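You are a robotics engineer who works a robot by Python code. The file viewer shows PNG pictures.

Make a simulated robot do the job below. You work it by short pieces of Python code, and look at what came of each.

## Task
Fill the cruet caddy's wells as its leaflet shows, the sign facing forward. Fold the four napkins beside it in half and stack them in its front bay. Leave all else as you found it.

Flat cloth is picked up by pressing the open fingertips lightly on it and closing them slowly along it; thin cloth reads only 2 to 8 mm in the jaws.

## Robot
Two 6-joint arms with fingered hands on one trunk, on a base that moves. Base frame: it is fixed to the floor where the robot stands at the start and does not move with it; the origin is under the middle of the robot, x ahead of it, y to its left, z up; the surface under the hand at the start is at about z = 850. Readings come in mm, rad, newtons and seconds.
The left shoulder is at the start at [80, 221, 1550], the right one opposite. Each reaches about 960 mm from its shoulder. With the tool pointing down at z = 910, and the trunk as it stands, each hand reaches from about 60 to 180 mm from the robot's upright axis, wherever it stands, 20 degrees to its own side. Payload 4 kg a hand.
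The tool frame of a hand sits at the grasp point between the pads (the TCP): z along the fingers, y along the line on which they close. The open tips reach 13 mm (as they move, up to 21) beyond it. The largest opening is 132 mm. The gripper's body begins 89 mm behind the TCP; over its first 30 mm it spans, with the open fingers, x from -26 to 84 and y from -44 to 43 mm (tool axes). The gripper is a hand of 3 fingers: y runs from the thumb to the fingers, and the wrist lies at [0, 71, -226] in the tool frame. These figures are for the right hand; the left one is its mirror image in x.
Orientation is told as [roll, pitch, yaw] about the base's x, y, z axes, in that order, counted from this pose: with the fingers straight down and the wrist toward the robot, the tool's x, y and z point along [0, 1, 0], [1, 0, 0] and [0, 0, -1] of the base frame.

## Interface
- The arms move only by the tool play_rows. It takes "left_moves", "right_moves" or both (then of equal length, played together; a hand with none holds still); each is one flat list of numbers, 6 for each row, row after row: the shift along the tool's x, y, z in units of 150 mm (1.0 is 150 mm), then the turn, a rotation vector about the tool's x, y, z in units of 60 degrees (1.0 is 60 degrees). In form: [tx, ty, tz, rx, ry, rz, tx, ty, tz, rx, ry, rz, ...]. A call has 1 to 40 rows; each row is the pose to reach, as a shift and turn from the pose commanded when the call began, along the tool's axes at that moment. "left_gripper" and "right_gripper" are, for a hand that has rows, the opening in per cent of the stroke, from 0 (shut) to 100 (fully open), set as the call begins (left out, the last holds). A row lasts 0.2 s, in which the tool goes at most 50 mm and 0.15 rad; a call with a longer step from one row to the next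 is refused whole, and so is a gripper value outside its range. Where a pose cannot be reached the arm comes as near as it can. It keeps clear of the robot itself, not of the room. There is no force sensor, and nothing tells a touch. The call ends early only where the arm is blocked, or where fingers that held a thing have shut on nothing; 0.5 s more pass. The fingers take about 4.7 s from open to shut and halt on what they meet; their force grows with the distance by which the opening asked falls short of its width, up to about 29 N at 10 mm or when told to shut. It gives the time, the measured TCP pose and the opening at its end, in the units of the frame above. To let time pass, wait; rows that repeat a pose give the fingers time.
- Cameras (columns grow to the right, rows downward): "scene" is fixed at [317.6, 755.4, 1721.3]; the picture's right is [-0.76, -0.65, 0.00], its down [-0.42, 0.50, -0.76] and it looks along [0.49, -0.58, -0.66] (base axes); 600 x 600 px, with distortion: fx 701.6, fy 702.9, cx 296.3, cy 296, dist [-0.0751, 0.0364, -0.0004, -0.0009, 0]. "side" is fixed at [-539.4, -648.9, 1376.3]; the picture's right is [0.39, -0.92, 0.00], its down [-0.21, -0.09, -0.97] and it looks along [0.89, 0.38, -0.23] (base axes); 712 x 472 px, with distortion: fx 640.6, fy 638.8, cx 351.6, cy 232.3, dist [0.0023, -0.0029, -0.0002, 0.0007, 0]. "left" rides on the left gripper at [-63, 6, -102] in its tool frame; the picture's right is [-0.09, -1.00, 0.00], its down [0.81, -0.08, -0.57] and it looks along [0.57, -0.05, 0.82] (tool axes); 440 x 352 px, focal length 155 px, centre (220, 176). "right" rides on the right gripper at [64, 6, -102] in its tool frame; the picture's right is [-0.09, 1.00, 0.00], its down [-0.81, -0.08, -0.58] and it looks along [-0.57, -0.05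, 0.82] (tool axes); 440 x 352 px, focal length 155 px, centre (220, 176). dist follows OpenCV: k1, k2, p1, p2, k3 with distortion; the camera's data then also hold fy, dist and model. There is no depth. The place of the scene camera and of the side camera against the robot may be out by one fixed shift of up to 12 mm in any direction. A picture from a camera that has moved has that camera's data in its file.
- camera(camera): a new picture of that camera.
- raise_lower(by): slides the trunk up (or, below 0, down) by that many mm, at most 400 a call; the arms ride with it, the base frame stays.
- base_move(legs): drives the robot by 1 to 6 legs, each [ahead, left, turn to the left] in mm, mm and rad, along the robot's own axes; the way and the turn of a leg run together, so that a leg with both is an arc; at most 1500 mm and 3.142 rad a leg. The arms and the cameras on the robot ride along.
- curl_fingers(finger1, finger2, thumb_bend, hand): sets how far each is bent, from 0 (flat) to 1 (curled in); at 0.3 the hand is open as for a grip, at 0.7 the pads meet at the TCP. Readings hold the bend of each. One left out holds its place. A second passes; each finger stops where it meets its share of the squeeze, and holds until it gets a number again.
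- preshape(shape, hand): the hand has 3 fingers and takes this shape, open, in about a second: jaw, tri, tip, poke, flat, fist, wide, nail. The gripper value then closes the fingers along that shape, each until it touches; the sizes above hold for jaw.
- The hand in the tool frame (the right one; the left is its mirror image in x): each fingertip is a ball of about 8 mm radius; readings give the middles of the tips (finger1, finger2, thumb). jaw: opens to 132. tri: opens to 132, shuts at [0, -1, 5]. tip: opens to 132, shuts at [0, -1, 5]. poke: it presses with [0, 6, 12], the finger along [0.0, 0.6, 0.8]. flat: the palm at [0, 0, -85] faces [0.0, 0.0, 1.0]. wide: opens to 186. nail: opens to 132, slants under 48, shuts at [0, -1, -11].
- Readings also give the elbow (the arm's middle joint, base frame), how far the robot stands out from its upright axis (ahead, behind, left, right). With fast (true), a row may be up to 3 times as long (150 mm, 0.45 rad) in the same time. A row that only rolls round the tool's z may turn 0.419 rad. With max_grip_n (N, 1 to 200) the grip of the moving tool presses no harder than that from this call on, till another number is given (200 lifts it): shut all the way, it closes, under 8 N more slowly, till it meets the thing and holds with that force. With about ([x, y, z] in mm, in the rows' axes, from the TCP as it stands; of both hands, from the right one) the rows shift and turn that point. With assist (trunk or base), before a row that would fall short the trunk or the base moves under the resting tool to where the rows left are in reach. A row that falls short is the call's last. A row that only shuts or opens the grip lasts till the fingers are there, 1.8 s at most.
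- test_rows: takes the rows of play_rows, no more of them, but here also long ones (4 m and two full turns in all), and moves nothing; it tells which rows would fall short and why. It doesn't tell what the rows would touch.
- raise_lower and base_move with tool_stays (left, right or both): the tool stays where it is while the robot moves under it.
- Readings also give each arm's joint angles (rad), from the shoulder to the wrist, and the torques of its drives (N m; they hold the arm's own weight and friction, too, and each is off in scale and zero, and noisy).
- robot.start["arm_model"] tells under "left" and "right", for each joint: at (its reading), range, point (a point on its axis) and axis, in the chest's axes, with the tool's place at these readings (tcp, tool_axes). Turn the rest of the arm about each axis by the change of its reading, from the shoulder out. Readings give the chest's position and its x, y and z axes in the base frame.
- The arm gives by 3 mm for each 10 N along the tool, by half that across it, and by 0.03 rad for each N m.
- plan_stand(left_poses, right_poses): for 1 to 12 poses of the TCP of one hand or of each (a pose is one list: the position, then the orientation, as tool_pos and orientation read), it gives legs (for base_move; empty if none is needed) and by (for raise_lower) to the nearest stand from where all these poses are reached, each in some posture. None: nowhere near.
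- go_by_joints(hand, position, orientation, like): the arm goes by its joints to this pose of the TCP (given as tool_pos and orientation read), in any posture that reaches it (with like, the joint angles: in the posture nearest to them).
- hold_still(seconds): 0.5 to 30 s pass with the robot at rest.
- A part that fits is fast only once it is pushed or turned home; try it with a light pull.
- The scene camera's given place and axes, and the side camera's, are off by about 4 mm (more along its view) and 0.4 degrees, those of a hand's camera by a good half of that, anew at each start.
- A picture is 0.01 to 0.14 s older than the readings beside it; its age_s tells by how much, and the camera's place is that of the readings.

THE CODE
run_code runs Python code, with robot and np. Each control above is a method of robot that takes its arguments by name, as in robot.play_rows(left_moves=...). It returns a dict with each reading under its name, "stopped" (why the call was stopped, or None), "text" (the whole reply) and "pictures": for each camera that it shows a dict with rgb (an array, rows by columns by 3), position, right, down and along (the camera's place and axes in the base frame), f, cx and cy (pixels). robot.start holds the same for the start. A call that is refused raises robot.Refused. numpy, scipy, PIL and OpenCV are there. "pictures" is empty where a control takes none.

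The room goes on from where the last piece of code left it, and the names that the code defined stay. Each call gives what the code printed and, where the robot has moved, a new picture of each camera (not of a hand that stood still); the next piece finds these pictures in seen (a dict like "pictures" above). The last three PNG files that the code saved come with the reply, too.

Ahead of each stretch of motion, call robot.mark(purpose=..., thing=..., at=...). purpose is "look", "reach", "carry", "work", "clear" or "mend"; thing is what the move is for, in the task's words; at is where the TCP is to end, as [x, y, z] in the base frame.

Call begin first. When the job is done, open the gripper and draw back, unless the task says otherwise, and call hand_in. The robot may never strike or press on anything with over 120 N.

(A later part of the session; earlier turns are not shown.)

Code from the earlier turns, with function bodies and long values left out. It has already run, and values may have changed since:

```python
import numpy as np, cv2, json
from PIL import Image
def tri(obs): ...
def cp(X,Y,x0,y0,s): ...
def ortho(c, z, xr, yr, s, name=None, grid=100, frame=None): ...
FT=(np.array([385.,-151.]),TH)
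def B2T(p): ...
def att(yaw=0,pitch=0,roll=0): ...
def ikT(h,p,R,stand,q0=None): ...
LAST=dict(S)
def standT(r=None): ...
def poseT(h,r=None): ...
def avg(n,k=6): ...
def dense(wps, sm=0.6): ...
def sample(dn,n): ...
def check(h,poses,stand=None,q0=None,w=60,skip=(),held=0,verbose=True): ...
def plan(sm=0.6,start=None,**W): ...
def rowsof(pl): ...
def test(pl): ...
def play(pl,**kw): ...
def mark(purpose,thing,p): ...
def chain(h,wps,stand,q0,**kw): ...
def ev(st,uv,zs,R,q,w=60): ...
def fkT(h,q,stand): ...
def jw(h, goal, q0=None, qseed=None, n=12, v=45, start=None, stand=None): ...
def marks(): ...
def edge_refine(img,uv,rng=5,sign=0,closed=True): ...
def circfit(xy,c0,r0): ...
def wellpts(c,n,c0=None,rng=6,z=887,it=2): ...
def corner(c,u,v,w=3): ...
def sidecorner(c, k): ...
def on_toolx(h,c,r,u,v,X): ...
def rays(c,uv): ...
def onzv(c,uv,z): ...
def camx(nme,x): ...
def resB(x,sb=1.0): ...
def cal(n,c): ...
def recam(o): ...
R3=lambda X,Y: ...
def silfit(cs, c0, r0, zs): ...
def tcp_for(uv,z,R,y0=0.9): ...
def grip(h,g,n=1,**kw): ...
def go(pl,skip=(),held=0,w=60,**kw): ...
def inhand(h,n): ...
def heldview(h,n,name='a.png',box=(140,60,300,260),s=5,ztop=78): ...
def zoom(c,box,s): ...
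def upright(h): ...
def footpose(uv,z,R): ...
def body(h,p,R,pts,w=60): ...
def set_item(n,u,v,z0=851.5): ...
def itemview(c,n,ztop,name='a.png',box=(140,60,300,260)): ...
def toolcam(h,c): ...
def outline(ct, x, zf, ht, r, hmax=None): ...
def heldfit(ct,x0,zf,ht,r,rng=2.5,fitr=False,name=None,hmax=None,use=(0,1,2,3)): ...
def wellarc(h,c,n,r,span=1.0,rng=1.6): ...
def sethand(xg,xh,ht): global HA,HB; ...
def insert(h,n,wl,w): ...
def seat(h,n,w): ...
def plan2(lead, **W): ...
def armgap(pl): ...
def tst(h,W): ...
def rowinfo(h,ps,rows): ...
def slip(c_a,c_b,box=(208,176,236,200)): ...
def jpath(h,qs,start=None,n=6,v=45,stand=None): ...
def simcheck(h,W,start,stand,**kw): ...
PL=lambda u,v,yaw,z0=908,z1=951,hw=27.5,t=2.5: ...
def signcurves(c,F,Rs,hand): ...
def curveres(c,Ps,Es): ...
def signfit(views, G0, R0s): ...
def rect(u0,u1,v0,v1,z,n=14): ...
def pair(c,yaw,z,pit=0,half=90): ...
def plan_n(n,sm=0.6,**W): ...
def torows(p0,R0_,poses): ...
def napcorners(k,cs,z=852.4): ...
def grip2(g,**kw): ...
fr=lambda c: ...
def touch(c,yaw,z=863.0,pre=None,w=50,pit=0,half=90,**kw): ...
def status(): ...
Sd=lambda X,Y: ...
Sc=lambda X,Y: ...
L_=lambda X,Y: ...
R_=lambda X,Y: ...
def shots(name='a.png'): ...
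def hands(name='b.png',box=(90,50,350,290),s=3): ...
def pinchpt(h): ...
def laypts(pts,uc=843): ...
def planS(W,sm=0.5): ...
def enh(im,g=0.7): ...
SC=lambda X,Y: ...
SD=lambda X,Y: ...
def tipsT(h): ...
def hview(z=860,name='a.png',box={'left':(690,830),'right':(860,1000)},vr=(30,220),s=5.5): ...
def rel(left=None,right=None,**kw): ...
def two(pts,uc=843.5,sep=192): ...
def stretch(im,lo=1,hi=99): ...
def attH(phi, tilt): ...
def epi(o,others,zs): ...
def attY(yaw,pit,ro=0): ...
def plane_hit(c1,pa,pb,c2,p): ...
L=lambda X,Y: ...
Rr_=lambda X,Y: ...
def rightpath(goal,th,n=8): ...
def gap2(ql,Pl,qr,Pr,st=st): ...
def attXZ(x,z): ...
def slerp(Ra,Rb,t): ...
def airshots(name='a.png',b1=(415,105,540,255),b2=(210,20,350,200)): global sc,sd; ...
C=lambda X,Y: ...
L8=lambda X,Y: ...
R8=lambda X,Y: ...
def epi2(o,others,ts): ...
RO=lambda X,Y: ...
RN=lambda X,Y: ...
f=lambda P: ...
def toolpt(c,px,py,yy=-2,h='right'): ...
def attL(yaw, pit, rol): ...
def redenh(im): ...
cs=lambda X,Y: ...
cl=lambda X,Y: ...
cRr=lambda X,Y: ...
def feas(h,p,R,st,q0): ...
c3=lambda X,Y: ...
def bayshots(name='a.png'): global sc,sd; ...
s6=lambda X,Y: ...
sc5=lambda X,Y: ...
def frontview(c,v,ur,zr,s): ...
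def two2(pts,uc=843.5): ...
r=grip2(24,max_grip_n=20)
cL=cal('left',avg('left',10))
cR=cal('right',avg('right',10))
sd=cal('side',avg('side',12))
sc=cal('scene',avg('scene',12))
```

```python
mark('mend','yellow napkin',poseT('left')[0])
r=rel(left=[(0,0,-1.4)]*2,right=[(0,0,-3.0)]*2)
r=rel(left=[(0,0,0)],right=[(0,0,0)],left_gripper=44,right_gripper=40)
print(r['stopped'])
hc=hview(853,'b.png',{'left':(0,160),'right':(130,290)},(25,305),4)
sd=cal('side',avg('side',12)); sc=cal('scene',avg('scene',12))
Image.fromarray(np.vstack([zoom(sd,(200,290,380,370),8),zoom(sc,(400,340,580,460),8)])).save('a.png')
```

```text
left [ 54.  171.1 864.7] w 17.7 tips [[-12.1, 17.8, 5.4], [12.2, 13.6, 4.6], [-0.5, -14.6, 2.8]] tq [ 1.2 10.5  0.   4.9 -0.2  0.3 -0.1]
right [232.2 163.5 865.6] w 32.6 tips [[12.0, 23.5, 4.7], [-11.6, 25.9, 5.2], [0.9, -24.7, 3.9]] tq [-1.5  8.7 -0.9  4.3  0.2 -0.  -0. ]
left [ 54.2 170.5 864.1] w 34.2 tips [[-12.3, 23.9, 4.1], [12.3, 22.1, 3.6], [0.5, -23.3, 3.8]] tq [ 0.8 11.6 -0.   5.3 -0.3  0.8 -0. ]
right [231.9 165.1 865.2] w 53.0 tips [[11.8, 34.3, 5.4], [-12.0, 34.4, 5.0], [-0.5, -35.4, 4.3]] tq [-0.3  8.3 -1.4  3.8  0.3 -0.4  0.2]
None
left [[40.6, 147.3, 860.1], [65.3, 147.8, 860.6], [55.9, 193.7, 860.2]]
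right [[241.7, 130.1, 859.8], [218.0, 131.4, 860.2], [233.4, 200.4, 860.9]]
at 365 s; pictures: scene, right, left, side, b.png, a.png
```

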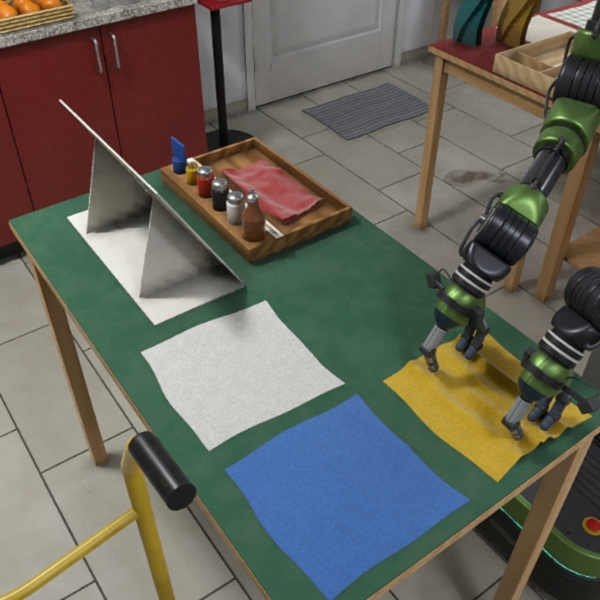

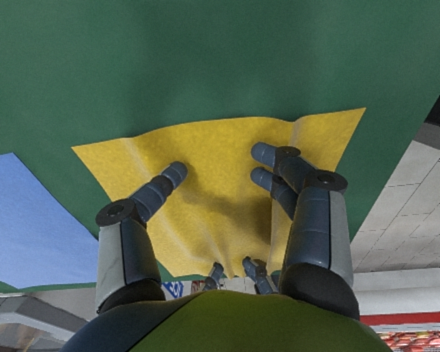

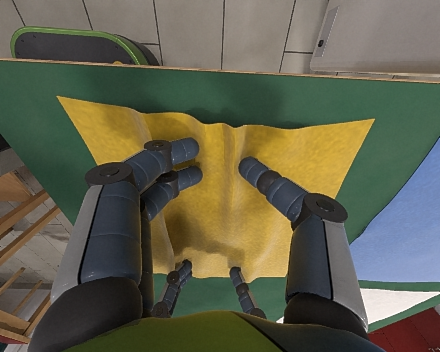

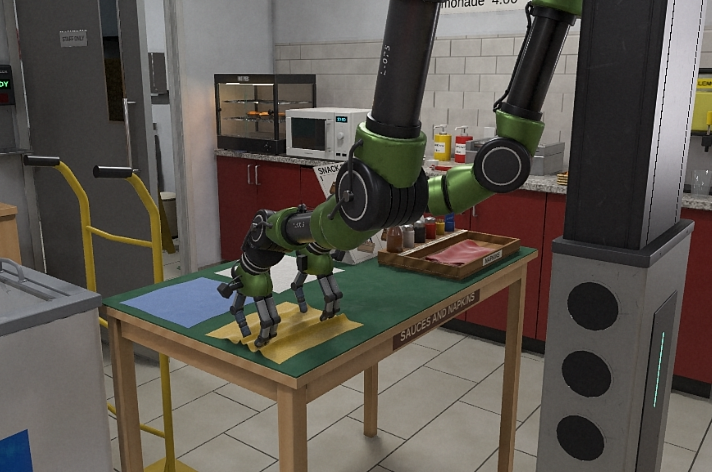

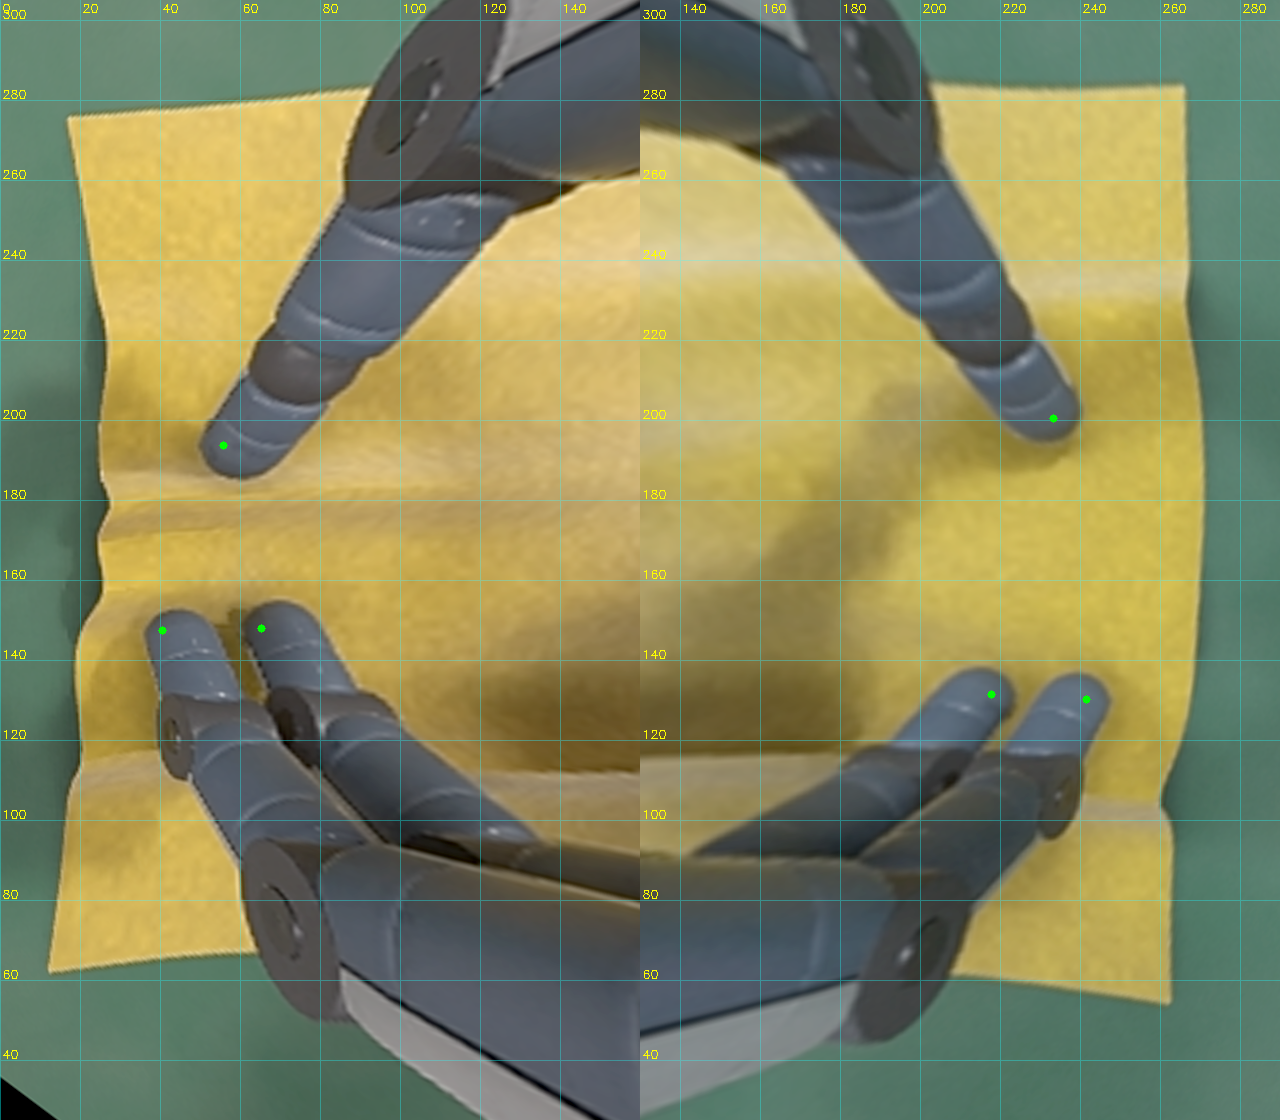

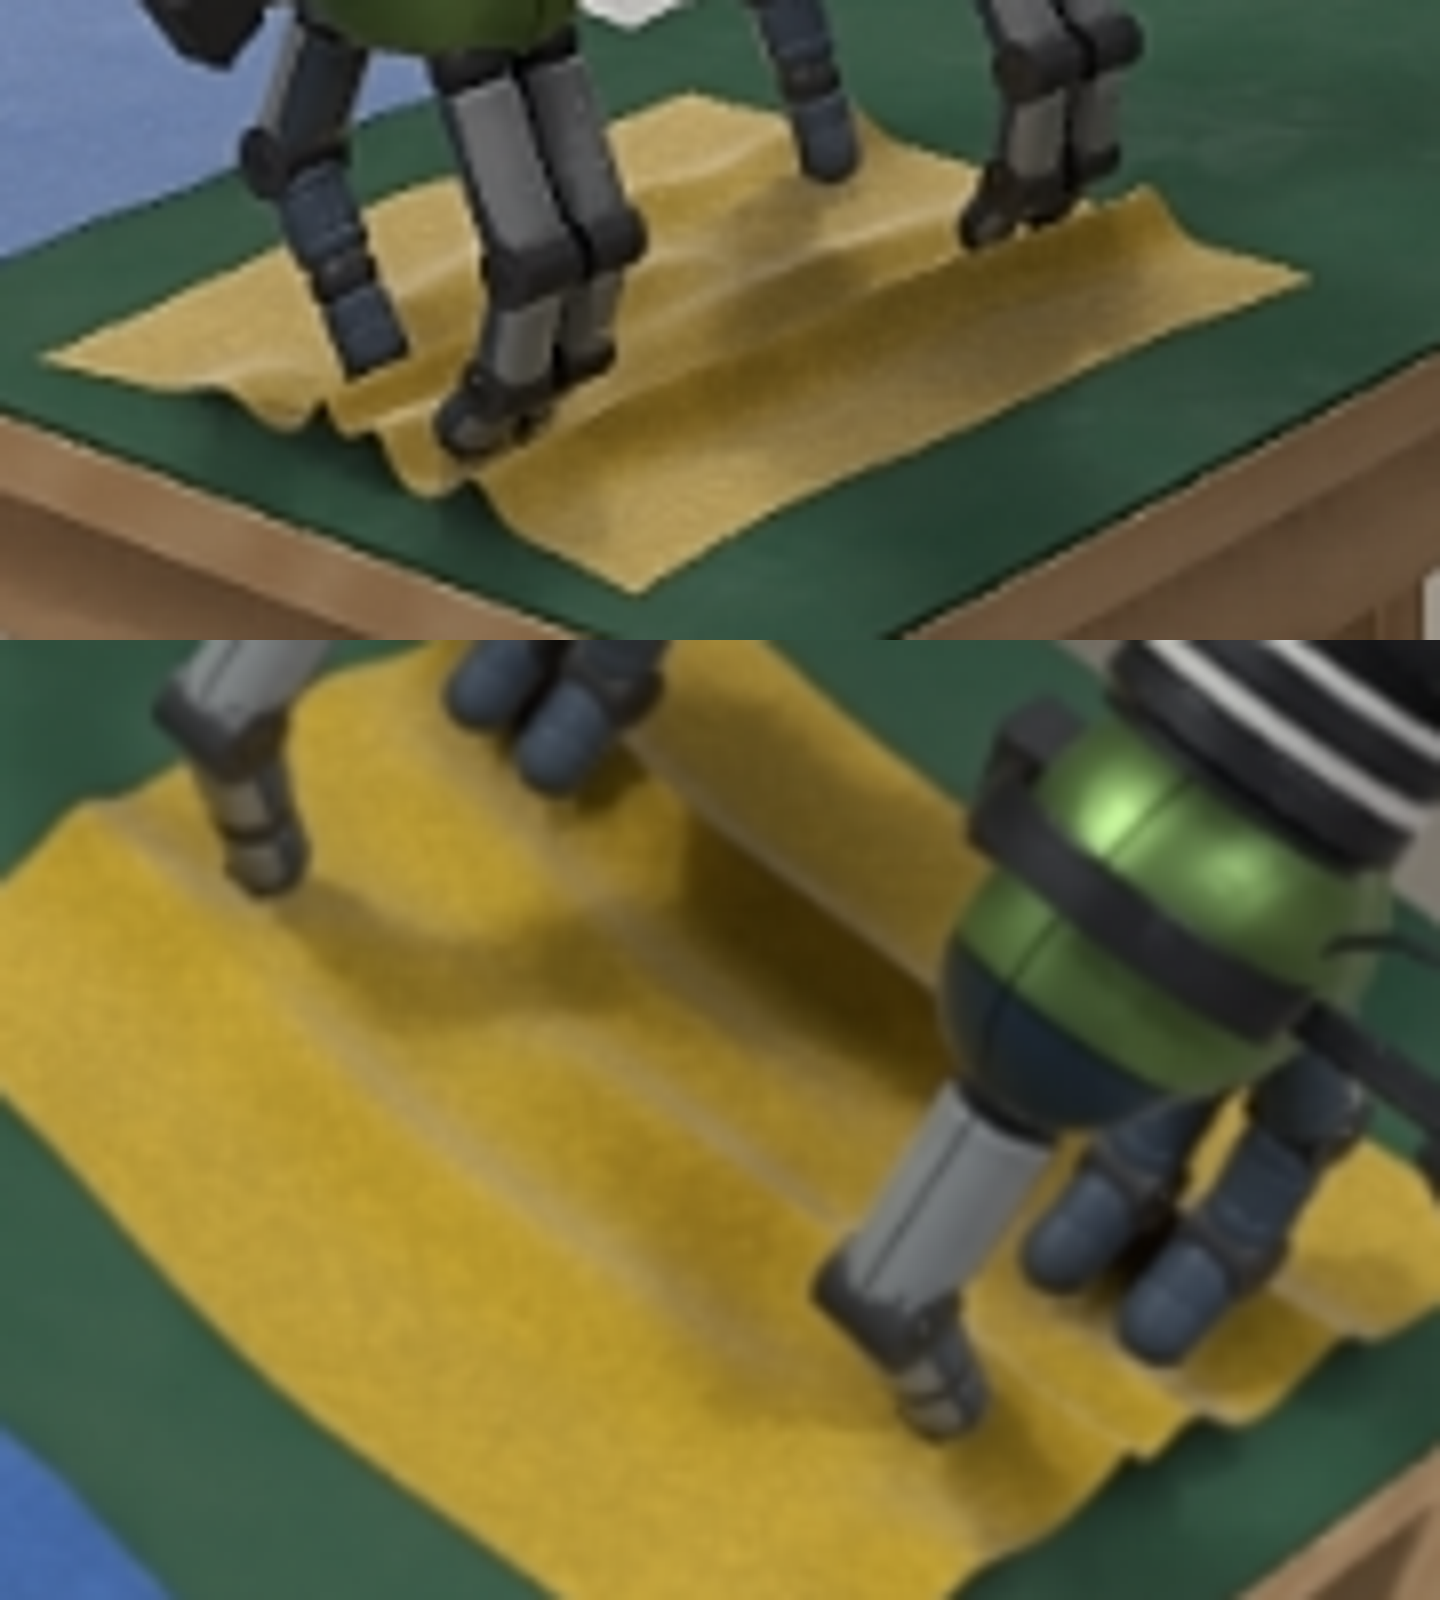

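```python
TH=np.array([0,-41.5,4.0]); FI=np.array([0,41.0,5.0])
def bythumb(u,v,z,pit,rol=0):
    R=att(180,pit,rol); return np.array([u,v,z])-R@TH,R
def byfing(u,v,z,pit,rol=0):
    R=att(180,pit,rol); return np.array([u,v,z])-R@FI,R
st=standT()
seq=lambda u,s:[bythumb(u,103,890,-4),bythumb(u,103,859,-4),bythumb(u,1,859,-4),bythumb(u,4,870,30),byfing(u,-35,802,52),byfing(u,-10,802,55),byfing(u,-11,866,55),(np.array([u,10,900.]),att(180,55)),(np.array([u,60,1000.]),att(180,25,s*8)),(np.array([u,100,1125.]),att(180,0,s*14))]
W={h:[(p,R,25) for p,R in seq(u,s)] for h,u,s in (('left',38,-1),('right',238.5,1))}
pl=plan(sm=0.3,**W); print(len(pl['left']))
for h in pl: check(h,pl[h],w=66)
n=len(pl['left']); idx=np.linspace(0,n-1,38).astype(int)
print(robot.test_rows(**rowsof({h:[pl[h][i] for i in idx] for h in pl}))['text'][:500])
# table edge and apron
sd=cal('side',avg('side',12)); Image.fromarray(zoom(sd,(270,335,420,435),8)).save('a.png')
cs_=[cal(h,avg(h,6)) for h in ['left','right']]
Image.fromarray(np.hstack([enh(ortho(c,851.5,ur,(-40,80),5,None,10,FT)) for c,ur in zip(cs_,[(-20,120),(180,320)])])).save('b.png')
```

```text
34
Traceback (most recent call last):
  File "code15", line 38, in check
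    qn,e,pts=ikT(h,p,R,stand,q0=q); worst['jump']=max(worst['jump'],np.abs(qn-q).max()); q=qn
             ~~~^^^^^^^^^^^^^^^^^^
  File "code8", line 30, in ikT
    c,Rc=chest_T(*stand); best=None
         ~~~~~~~^^^^^^^^
  File "code8", line 28, in chest_T
    def chest_T(u,v,hd,z): return np.array([u,v,z])+Rz(np.radians(hd))@[8,0,0],Rz(np.radians(hd))
                                                    ~~^^^^^^^^^^^^^^^^
  File "code8", line 24, in Rz
    def Rz(a): return Rot.from_rotvec([0,0,a]).as_matrix()
                      ~~~~~~~~~~~~~~~^^^^^^^^^
ValueError: setting an array element with a sequence. The requested array has an inhomogeneous shape after 1 dimensions. The detected shape was (3,) + inhomogeneous part.
at 365 s; pictures: none, as the robot has not moved
```

```python
TH=np.radians(-14.38)
TIPT=np.array([0,-41.5,4.0]); TIPF=np.array([0,41.0,5.0])
def bythumb(u,v,z,pit,rol=0):
    R=att(180,pit,rol); return np.array([u,v,z])-R@TIPT,R
def byfing(u,v,z,pit,rol=0):
    R=att(180,pit,rol); return np.array([u,v,z])-R@TIPF,R
st=standT(); print(st)
seq=lambda u,s:[bythumb(u,103,890,-4),bythumb(u,103,859,-4),bythumb(u,1,859,-4),bythumb(u,4,870,30),byfing(u,-35,802,52),byfing(u,-10,802,55),byfing(u,-11,866,55),(np.array([u,10,900.]),att(180,55)),(np.array([u,60,1000.]),att(180,25,s*8)),(np.array([u,100,1125.]),att(180,0,s*14))]
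W={h:[(p,R,25) for p,R in seq(u,s)] for h,u,s in (('left',38,-1),('right',238.5,1))}
pl=plan(sm=0.3,**W); print(len(pl['left']))
for h in pl:
    check(h,pl[h],w=66)
    q=np.array(LAST[h+'_joint angles'])
    for p,R in pl[h][::2]:
        q,e,pts=ikT(h,p,R,st,q0=q)
        if h=='left': print(p.round(),q.round(2),round(e),pts[3].round(),pts[5].round())
print(robot.test_rows(**rowsof(pl))['text'][:500])
sd=cal('side',avg('side',12)); Image.fromarray(zoom(sd,(270,335,420,435),8)).save('a.png')
cs_=[cal(h,avg(h,6)) for h in ['left','right']]
Image.fromarray(np.hstack([enh(ortho(c,851.5,ur,(-40,80),5,None,10,FT)) for c,ur in zip(cs_,[(-20,120),(180,320)])])).save('b.png')
```

```text
(np.float64(145.2211288265026), np.float64(-365.89768206748226), np.float64(89.03640070554626), 1579.2)
34
left {'err': 0.05, 'margin': 0.14, 'leaf': 540.05, 'items': 566.96, 'jump': 0.34} vinegar q [-0.48 -0.01  0.    2.1  -0.49 -1.53 -2.86] elbow [ -57. -247. 1205.]
[ 52. 157. 868.] [-0.31  0.07  0.    1.27 -0.27 -0.69 -2.71] 0 [ -54. -219. 1208.] [  49.   89. 1095.]
[ 45. 111. 882.] [-0.33 -0.06  0.    1.46 -0.27 -0.79 -2.69] 0 [ -68. -262. 1203.] [  44.   49. 1110.]
[ 39.  67. 894.] [-0.35 -0.16  0.    1.61 -0.28 -0.87 -2.65] 0 [ -83. -301. 1203.] [  38.   11. 1124.]
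[ 38.  47. 866.] [-0.38 -0.19  0.    1.55 -0.32 -0.8  -2.59] 0 [ -87. -309. 1204.] [  38.   -7. 1096.]
[ 38.  -1. 866.] [-0.45 -0.3   0.    1.64 -0.37 -0.8  -2.49] 0 [-108. -346. 1210.] [  38.  -56. 1096.]
[ 38. -39. 865.] [-0.56 -0.4   0.    1.7  -0.5  -0.78 -2.3 ] 0 [-135. -373. 1220.] [  38. -104. 1092.]
[ 38. -37. 860.] [-0.7  -0.47  0.    1.66 -0.93 -0.69 -1.83] 0 [-162. -380. 1227.] [  38. -150. 1068.]
[ 38. -35. 855.] [-0.89 -0.48  0.    1.56 -1.39 -0.8  -1.31] 0 [-184. -365. 1229.] [  38. -190. 1034.]
[ 38. -28. 848.] [-1.07 -0.44  0.    1.37 -1.66 -1.03 -0.97] 0 [-184. -337. 1224.] [  38. -218.  989.]
[ 38. -17. 840.] [-1.17 -0.33  0.    1.07 -1.84 -1.29 -0.72] 0 [-152. -310. 1212.] [  38. -233.  936.]
[ 38.   9. 851.] [-1.05 -0.27  0.    0.97 -2.02 -1.32 -0.62] 0 [-130. -309. 1208.] [  38. -216.  923.]
[ 38.   9. 898.] [-1.05 -0.4   0.    1.27 -1.97 -1.25 -0.79] 0 [-170. -331. 1219.] [  38. -216.  970.]
[ 38.  28. 935.] [-0.87 -0.48  0.    1.6  -1.79 -0.92 -1.13] 0 [-181. -366. 1229.] [  45. -181. 1047.]
[ 38.  48. 976.] [-0.71 -0.46  0.    1.85 -1.31 -0.75 -1.74] 0 [-163. -379. 1227.] [  55. -132. 1128.]
[  38.   66. 1019.] [-0.6  -0.37  0.    2.01 -0.83 -0.88 -2.32] 0 [-133. -361. 1216.] [  67.  -82. 1201.]
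[  38.   81. 1065.] [-0.54 -0.24  0.    2.09 -0.61 -1.15 -2.63] 0 [-101. -322. 1206.] [  78.  -35. 1267.]
[  38.   96. 1111.] [-0.49 -0.06  0.    2.11 -0.5  -1.45 -2.82] 0 [ -67. -266. 1203.] [  89.   14. 1327.]
right {'err': 0.05, 'margin': 0.17, 'leaf': 357.78, 'items': 364.19, 'jump': 0.32} vinegar q [-0.54  0.03  0.    2.06 -0.5  -1.54 -2.83] elbow [ 343. -243. 1206.]
every row is in reach
left fingertips at the last pose, as now bent (base frame): [[428.0, -84.0, 1122.0], [451.0, -87.0, 1117.0], [451.0, -42.0, 1121.0]]
right fingertips at the last pose, as now bent (base frame): [[644.0, -153.0, 1120.0], [622.0, -147.0, 1114.0], [650.0, -83.0, 1118.0]]
at 365 s; pictures: scene, side, a.png, b.png
```

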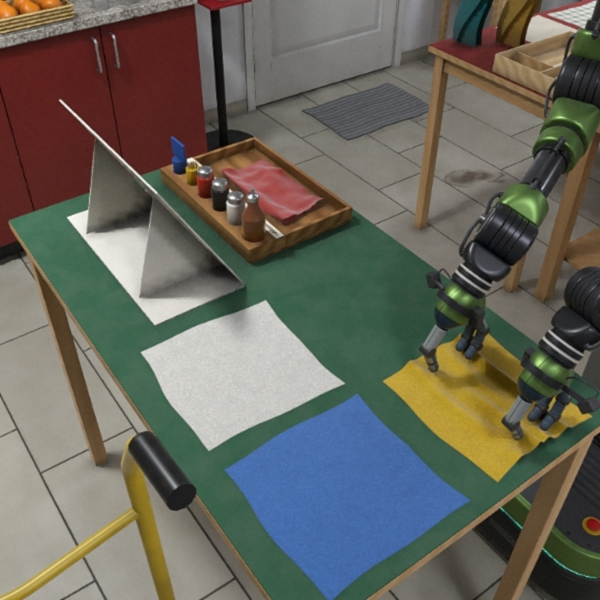

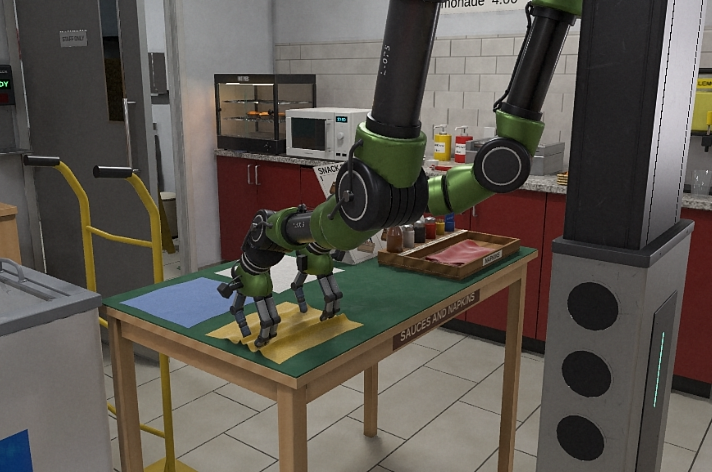

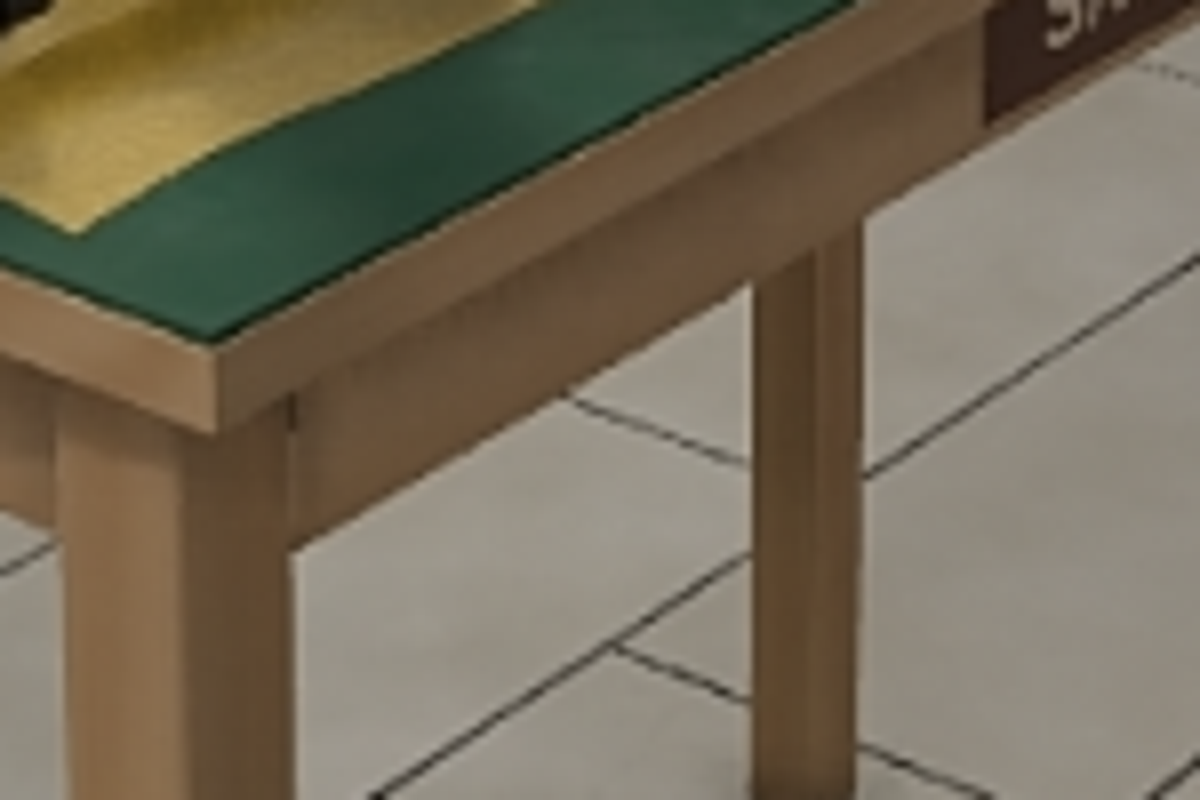

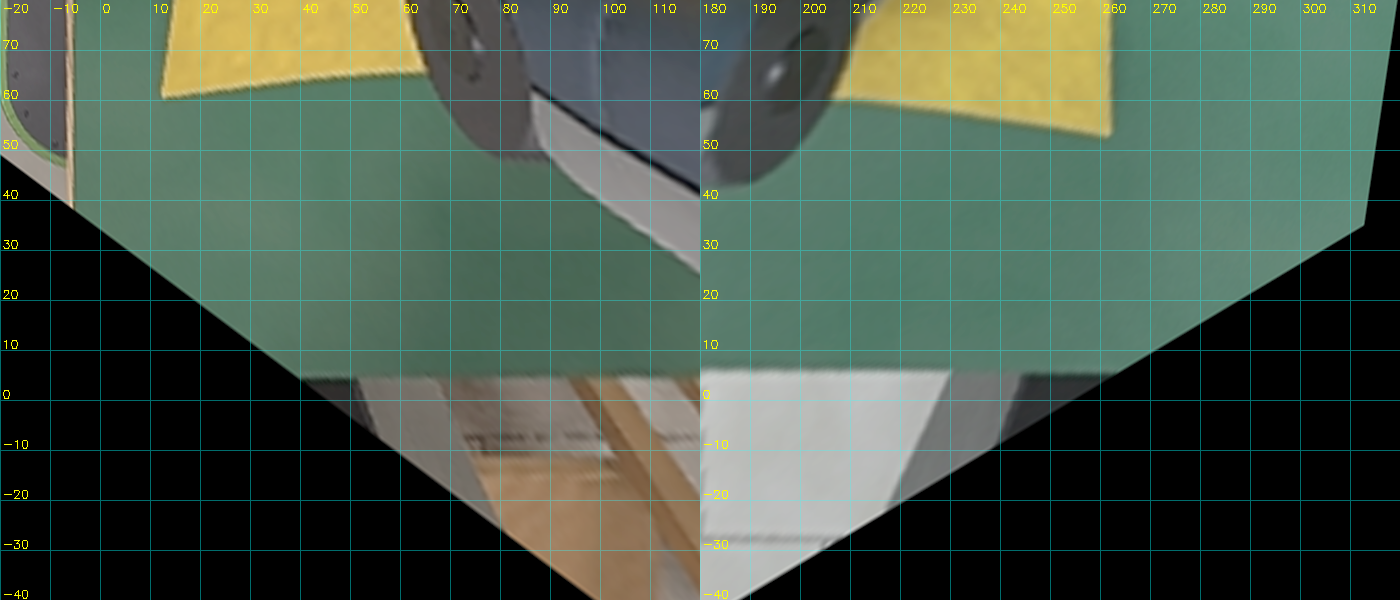

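```python
mark('reach','yellow napkin',bythumb(37,99,859,-4)[0])
W={}
for h,u,v in (('left',37,98),('right',238,88)):
    p,R=poseT(h)
    W[h]=[(p+[0,-2,32],R,22),(*bythumb(u,v+4,892,-4),32),(*bythumb(u,v,868,-4),16),(*bythumb(u,v,859,-4),4)]
t0={h:np.array(LAST[h+'_joint torques']) for h in W}
r=go(planS(W,0.4),w=66,left_gripper=50,right_gripper=50)
for h in W: print(h,r[h+'_fingertips'],np.array(r[h+'_joint torques'])-t0[h])
hc=hview(852.5,'b.png',{'left':(-10,130),'right':(150,290)},(-20,170),5)
```

```text
left {'err': 0.03, 'margin': 0.25, 'leaf': 535.46, 'items': 563.67, 'jump': 0.09} vinegar q [-0.36 -0.17  0.    1.53 -0.31 -0.79 -2.61] elbow [ -83. -302. 1204.]
right {'err': 0.03, 'margin': 0.41, 'leaf': 354.6, 'items': 362.52, 'jump': 0.09} vinegar q [-0.45 -0.15  0.    1.51 -0.35 -0.81 -2.54] elbow [ 376. -304. 1203.]
left 10 rows; at [ 37.1  58.  867.1] err [0.1 1.2 1.2] rot [0.62 0.   0.16] w 65.6
right 10 rows; at [238.2  46.  866.7] err [ 0.2 -0.9  0.8] rot [ 0.79  0.11 -0.25] w 66.1
left [[-12.4, 41.1, 5.1], [12.7, 40.7, 5.2], [-0.6, -42.3, 4.4]] [-0.41 -7.74 -0.06 -1.15  0.4  -0.76  0.02]
right [[12.0, 42.1, 5.2], [-11.7, 40.8, 5.6], [-0.3, -41.6, 4.4]] [-1.76 -3.23 -0.71  0.18  0.28  0.37  0.11]
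left [[24.9, 16.7, 864.4], [50.0, 17.1, 864.3], [36.4, 100.0, 860.2]]
right [[250.0, 3.6, 863.8], [226.4, 5.0, 863.4], [238.1, 87.3, 860.0]]
at 368 s; pictures: scene, right, left, side, b.png
```

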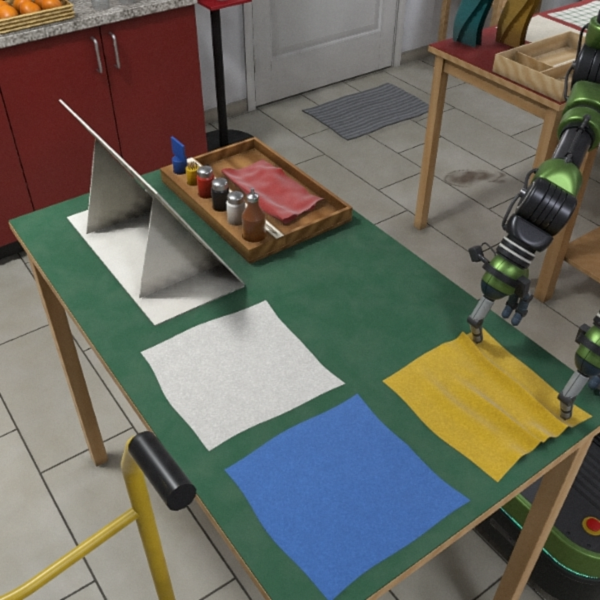

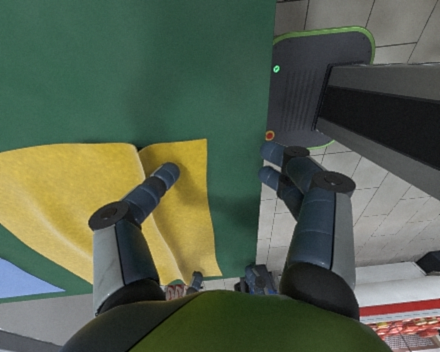

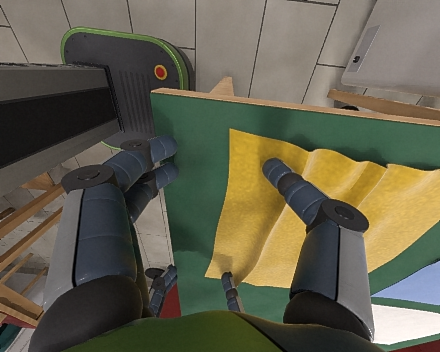

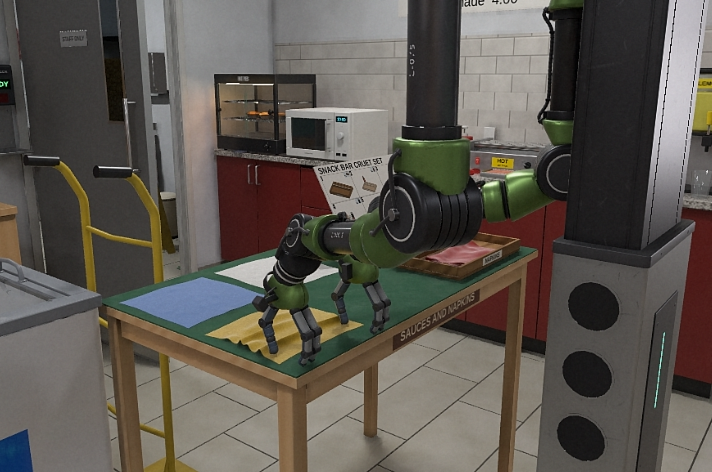

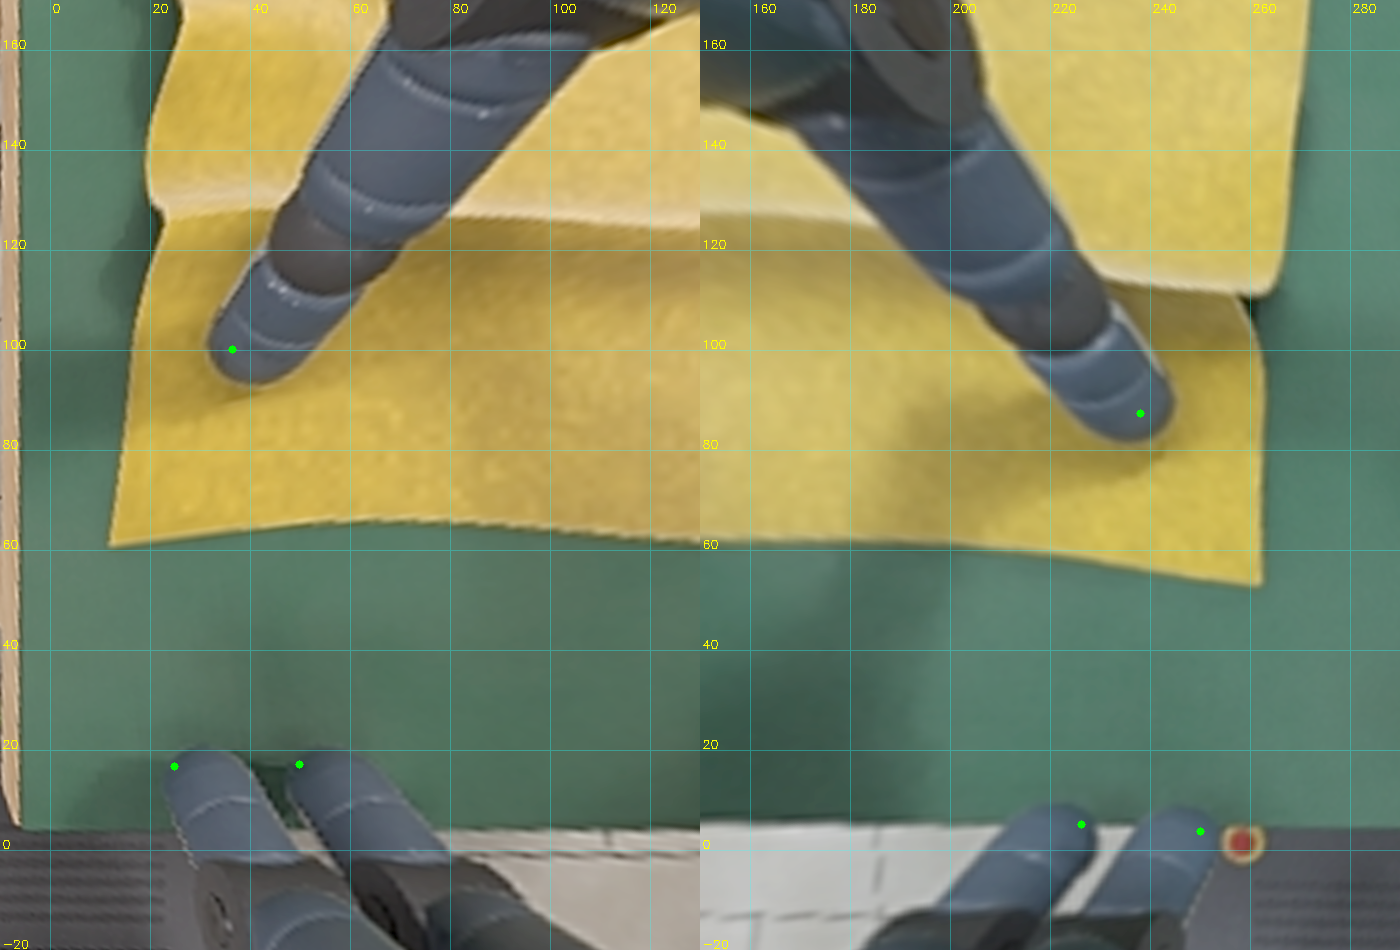

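```python
mark('work','yellow napkin: slide hem over the table edge',bythumb(37,4,859,-4)[0])
f=np.array([0.06,0.18,0.34,0.5,0.66,0.82,0.94,1.0])
r=rel(left=[(0,-95*t,0) for t in f],right=[(0,-83*t,-0.3) for t in f])
print(r['stopped'])
for h in ['left','right']: print(h,tipsT(h).round(1).tolist())
def edgeshots():
    global sd,sc,hc
    sd=cal('side',avg('side',10)); sc=cal('scene',avg('scene',10)); hc=[cal(h,avg(h,6)) for h in ['left','right']]
    Image.fromarray(np.hstack([zoom(hc[0],(150,90,330,310),4),zoom(hc[1],(110,90,290,310),4)])).save('b.png')
edgeshots(); Image.fromarray(zoom(sd,(240,300,420,410),8)).save('a.png')
```

```text
left [ 37.1 -35.  866.5] w 63.1 tips [[-12.4, 41.1, 5.1], [12.7, 40.7, 5.2], [-0.1, -40.4, 4.2]] tq [ 0.6 -1.4  0.   4.2  0.2 -0.4 -0.1]
right [237.7 -34.  866.7] w 64.9 tips [[12.0, 42.1, 5.2], [-11.7, 40.8, 5.6], [-0.3, -41.0, 3.9]] tq [-1.1 -1.5 -1.2  2.3  0.8 -0.9  0.2]
None
left [[24.8, -76.3, 863.6], [49.9, -75.9, 863.5], [37.1, 5.1, 860.1]]
right [[249.7, -76.3, 863.5], [226.0, -75.1, 863.1], [237.4, 6.7, 860.8]]
at 370 s; pictures: scene, right, left, side, b.png, a.png
```

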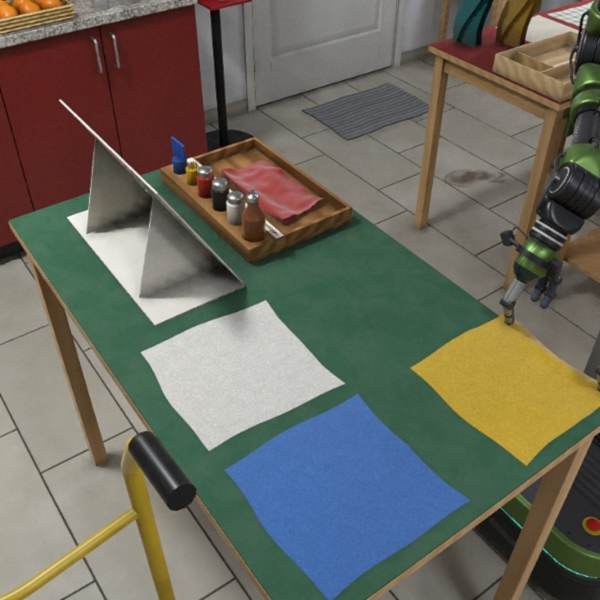

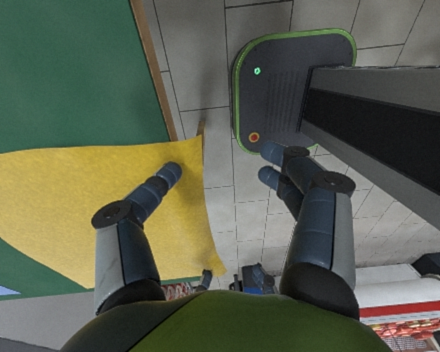

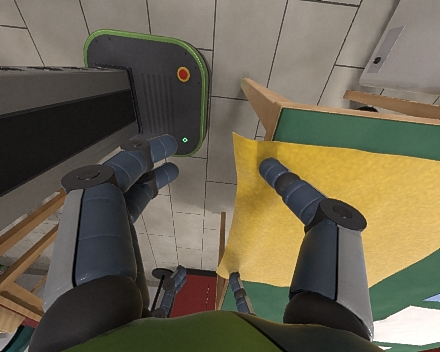

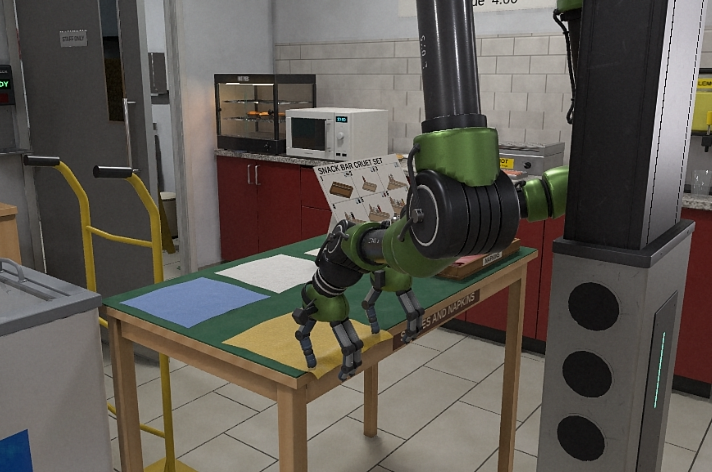

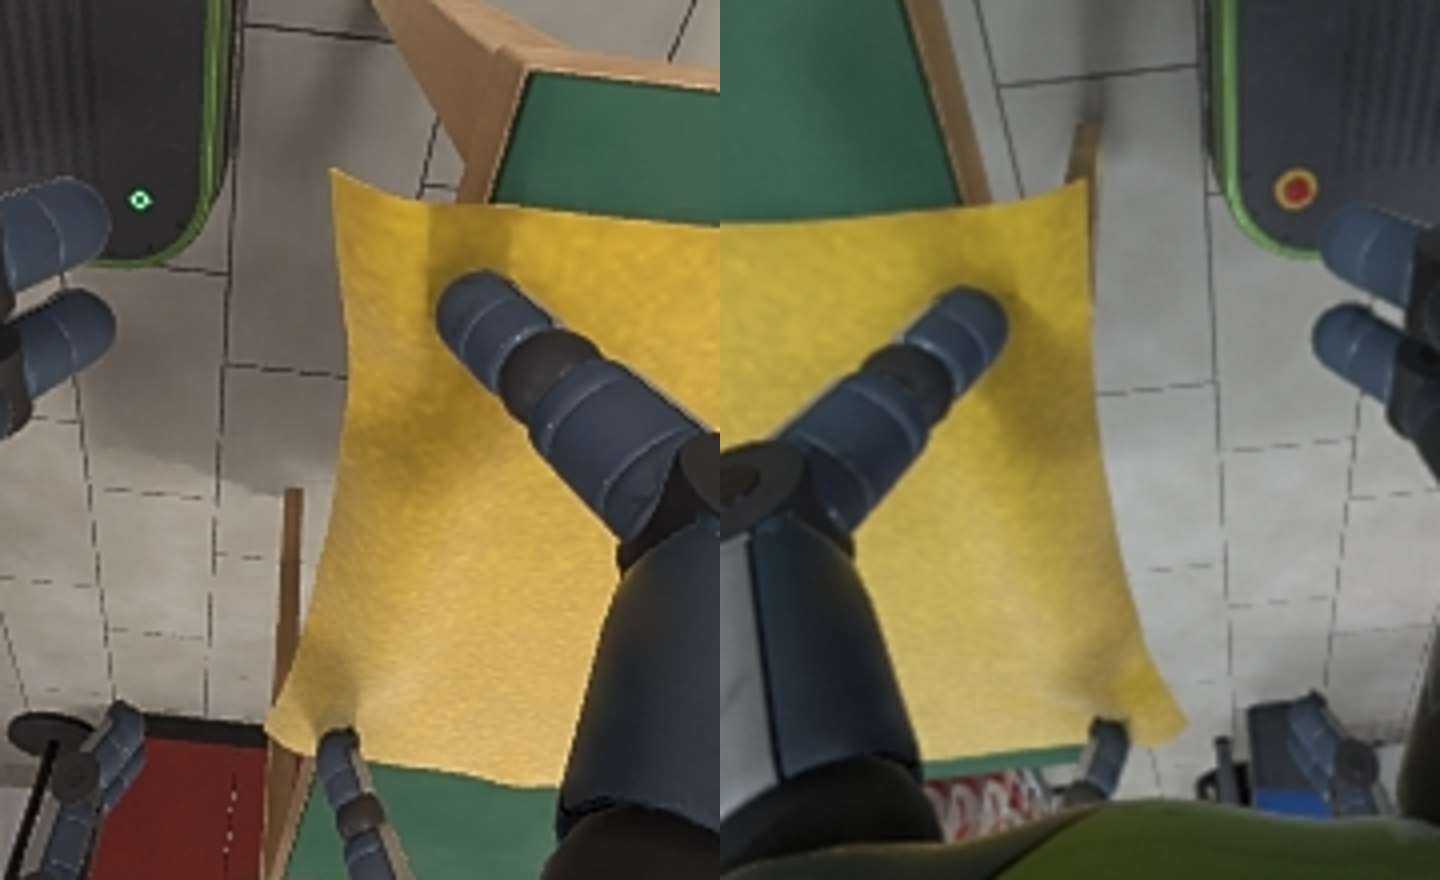

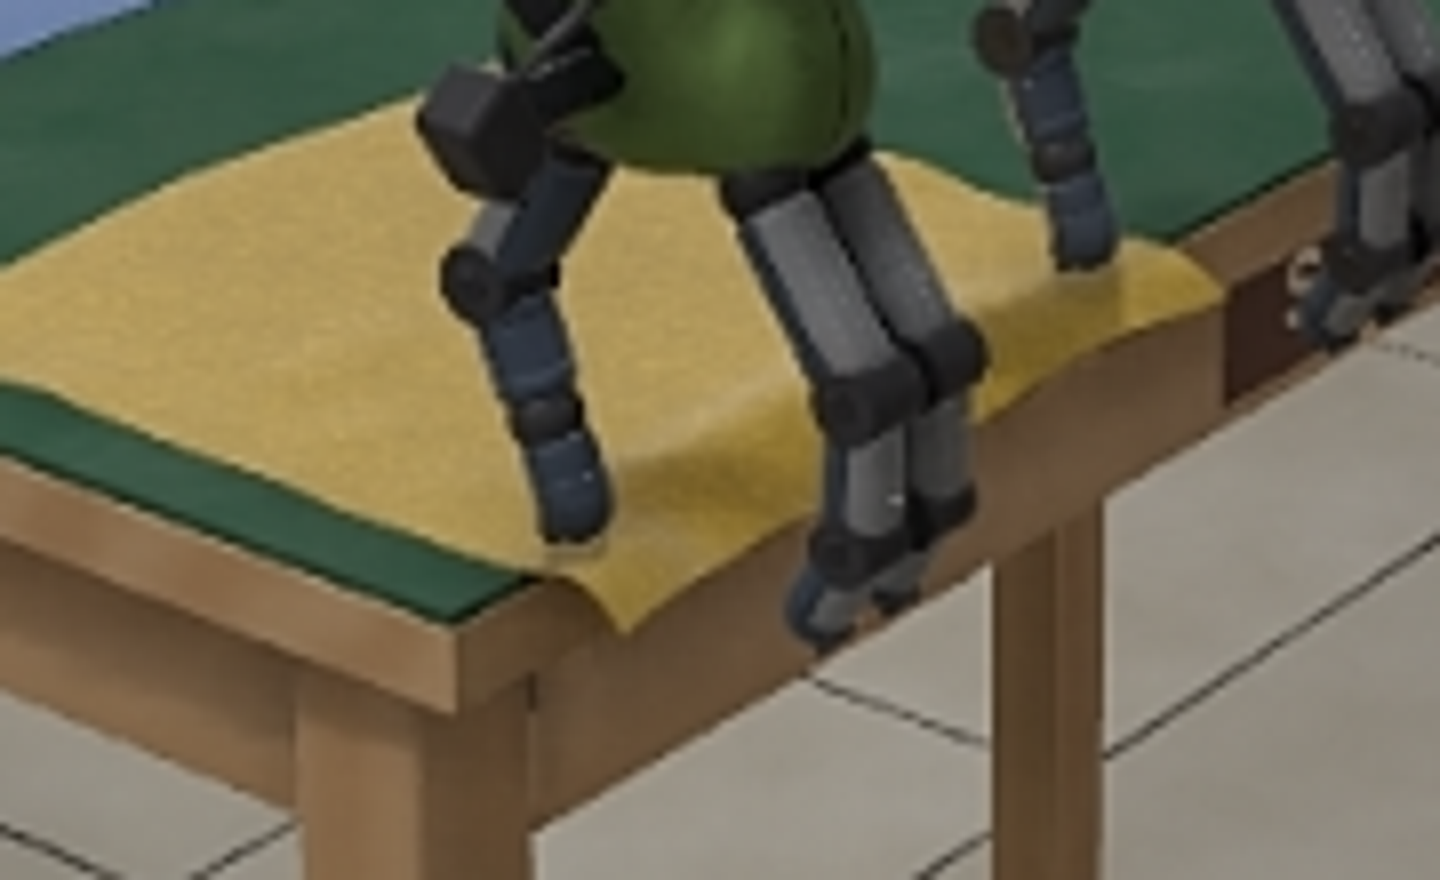

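```python
eL=lambda X,Y:cp(X,Y,150,90,4); eR=lambda X,Y:cp(X-720,Y,110,90,4)
X,e=tri([(hc[0],*eL(331,168)),(hc[1],*eR(1190,722))]); print('left corner',B2T(X).round(1),e)
X,e=tri([(hc[0],*eL(264,728)),(hc[1],*eR(1087,178))]); print('right corner',B2T(X).round(1),e)
print('wood top edge',onzv(hc[0],np.array([eL(527,70),eL(490,203)]),850.5).round(1),onzv(hc[1],np.array([eR(908,0),eR(964,205)]),850.5).round(1))
print('wood low edge',onzv(hc[0],np.array([eL(497,47),eL(458,203)]),830).round(1),onzv(hc[1],np.array([eR(938,0),eR(992,203)]),830).round(1))
print('hem L',onzv(hc[0],np.array([eL(340,250),eL(349,340)]),840).round(1),'hem R',onzv(hc[1],np.array([eR(1088,250),eR(1092,340)]),842).round(1))
print('side L',onzv(hc[0],np.array([eL(420,200),eL(490,205),eL(600,215)]),852.5).round(1),'side R',onzv(hc[1],np.array([eR(1030,198),eR(960,207),eR(850,218)]),852.5).round(1))
```

```text
left corner [ 15.8 -28.7 847.1] [0.4, 0.4]
right corner [262.1 -22.8 843.8] [0.1, 0.1]
wood top edge [[-6.1  1.6]
 [18.   2.2]] [[298.7   1.8]
 [261.6   2.5]]
wood low edge [[-6.3  1.2]
 [26.4  1.9]] [[296.5   2.3]
 [253.6   2.3]]
hem L [[ 36.5 -24. ]
 [ 60.5 -18.1]] hem R [[244.4 -20. ]
 [219.2 -16.9]]
side L [[ 18.2 -11.7]
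 [ 17.7   1.7]
 [ 17.2  22.8]] side R [[262.3 -11.6]
 [262.    2.8]
 [262.2  25.2]]
at 370 s; pictures: none, as the robot has not moved
```

```python
def scoop(us,v0=0.5,pre=None):
    W={}
    for h in ('left','right'):
        u=us[h]; tp=tipsT(h)[2]
        W[h]=(pre[h] if pre else [(*bythumb(tp[0],v0,859,-4),4)])+[(*bythumb(tp[0],v0,866,-2),6),(*bythumb(u,3,870,24),25),(*byfing(u,-46,812,46),25),(*byfing(u,-14,816,55),18),(*byfing(u,-9.5,832,55),12),(*byfing(u,-9.5,861,55),10)]
    return W
W=scoop({'left':41,'right':238.5})
pl=planS(W,0.3)
print([ (p+R@TIPF).round().tolist()[1:] for p,R in pl['left']])
mark('reach','yellow napkin: front corners',W['left'][-1][0])
r=go(pl,w=66)
print(r['stopped'])
for h in ['left','right']: print(h,tipsT(h).round(1).tolist())
edgeshots(); Image.fromarray(np.hstack([zoom(hc[0],(110,90,330,310),3),zoom(hc[1],(110,90,330,310),3)])).save('b.png'); Image.fromarray(zoom(sd,(240,290,420,400),8)).save('a.png')
```

```text
[[-78.0, 864.0], [-82.0, 864.0], [-82.0, 867.0], [-81.0, 862.0], [-79.0, 854.0], [-76.0, 847.0], [-74.0, 839.0], [-68.0, 832.0], [-62.0, 825.0], [-54.0, 819.0], [-46.0, 813.0], [-31.0, 814.0], [-16.0, 817.0], [-11.0, 826.0], [-10.0, 837.0], [-10.0, 846.0], [-10.0, 856.0], [-10.0, 861.0]]
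left {'err': 0.04, 'margin': 0.63, 'leaf': 631.42, 'items': 638.88, 'jump': 0.27} vinegar q [-1.06 -0.39  0.    1.26 -1.97 -1.26 -0.79] elbow [-167. -329. 1218.]
right {'err': 0.04, 'margin': 0.68, 'leaf': 466.85, 'items': 442.9, 'jump': 0.25} vinegar q [-1.09 -0.35  0.    1.24 -1.97 -1.25 -0.8 ] elbow [ 450. -331. 1215.]
left 18 rows; at [ 40.    7.9 894.5] err [-1. -2. -3.] rot [-0.8   0.1  -0.16] w 66.0
right 18 rows; at [239.3   6.7 893.7] err [ 0.8 -3.3 -3.8] rot [-0.91 -0.24  0.06] w 65.8
None
left [[27.5, -12.0, 858.2], [52.6, -11.7, 858.4], [40.1, 35.5, 926.5]]
right [[251.5, -13.8, 856.6], [227.8, -12.8, 857.3], [239.6, 34.8, 924.9]]
at 374 s; pictures: scene, right, left, side, b.png, a.png
```

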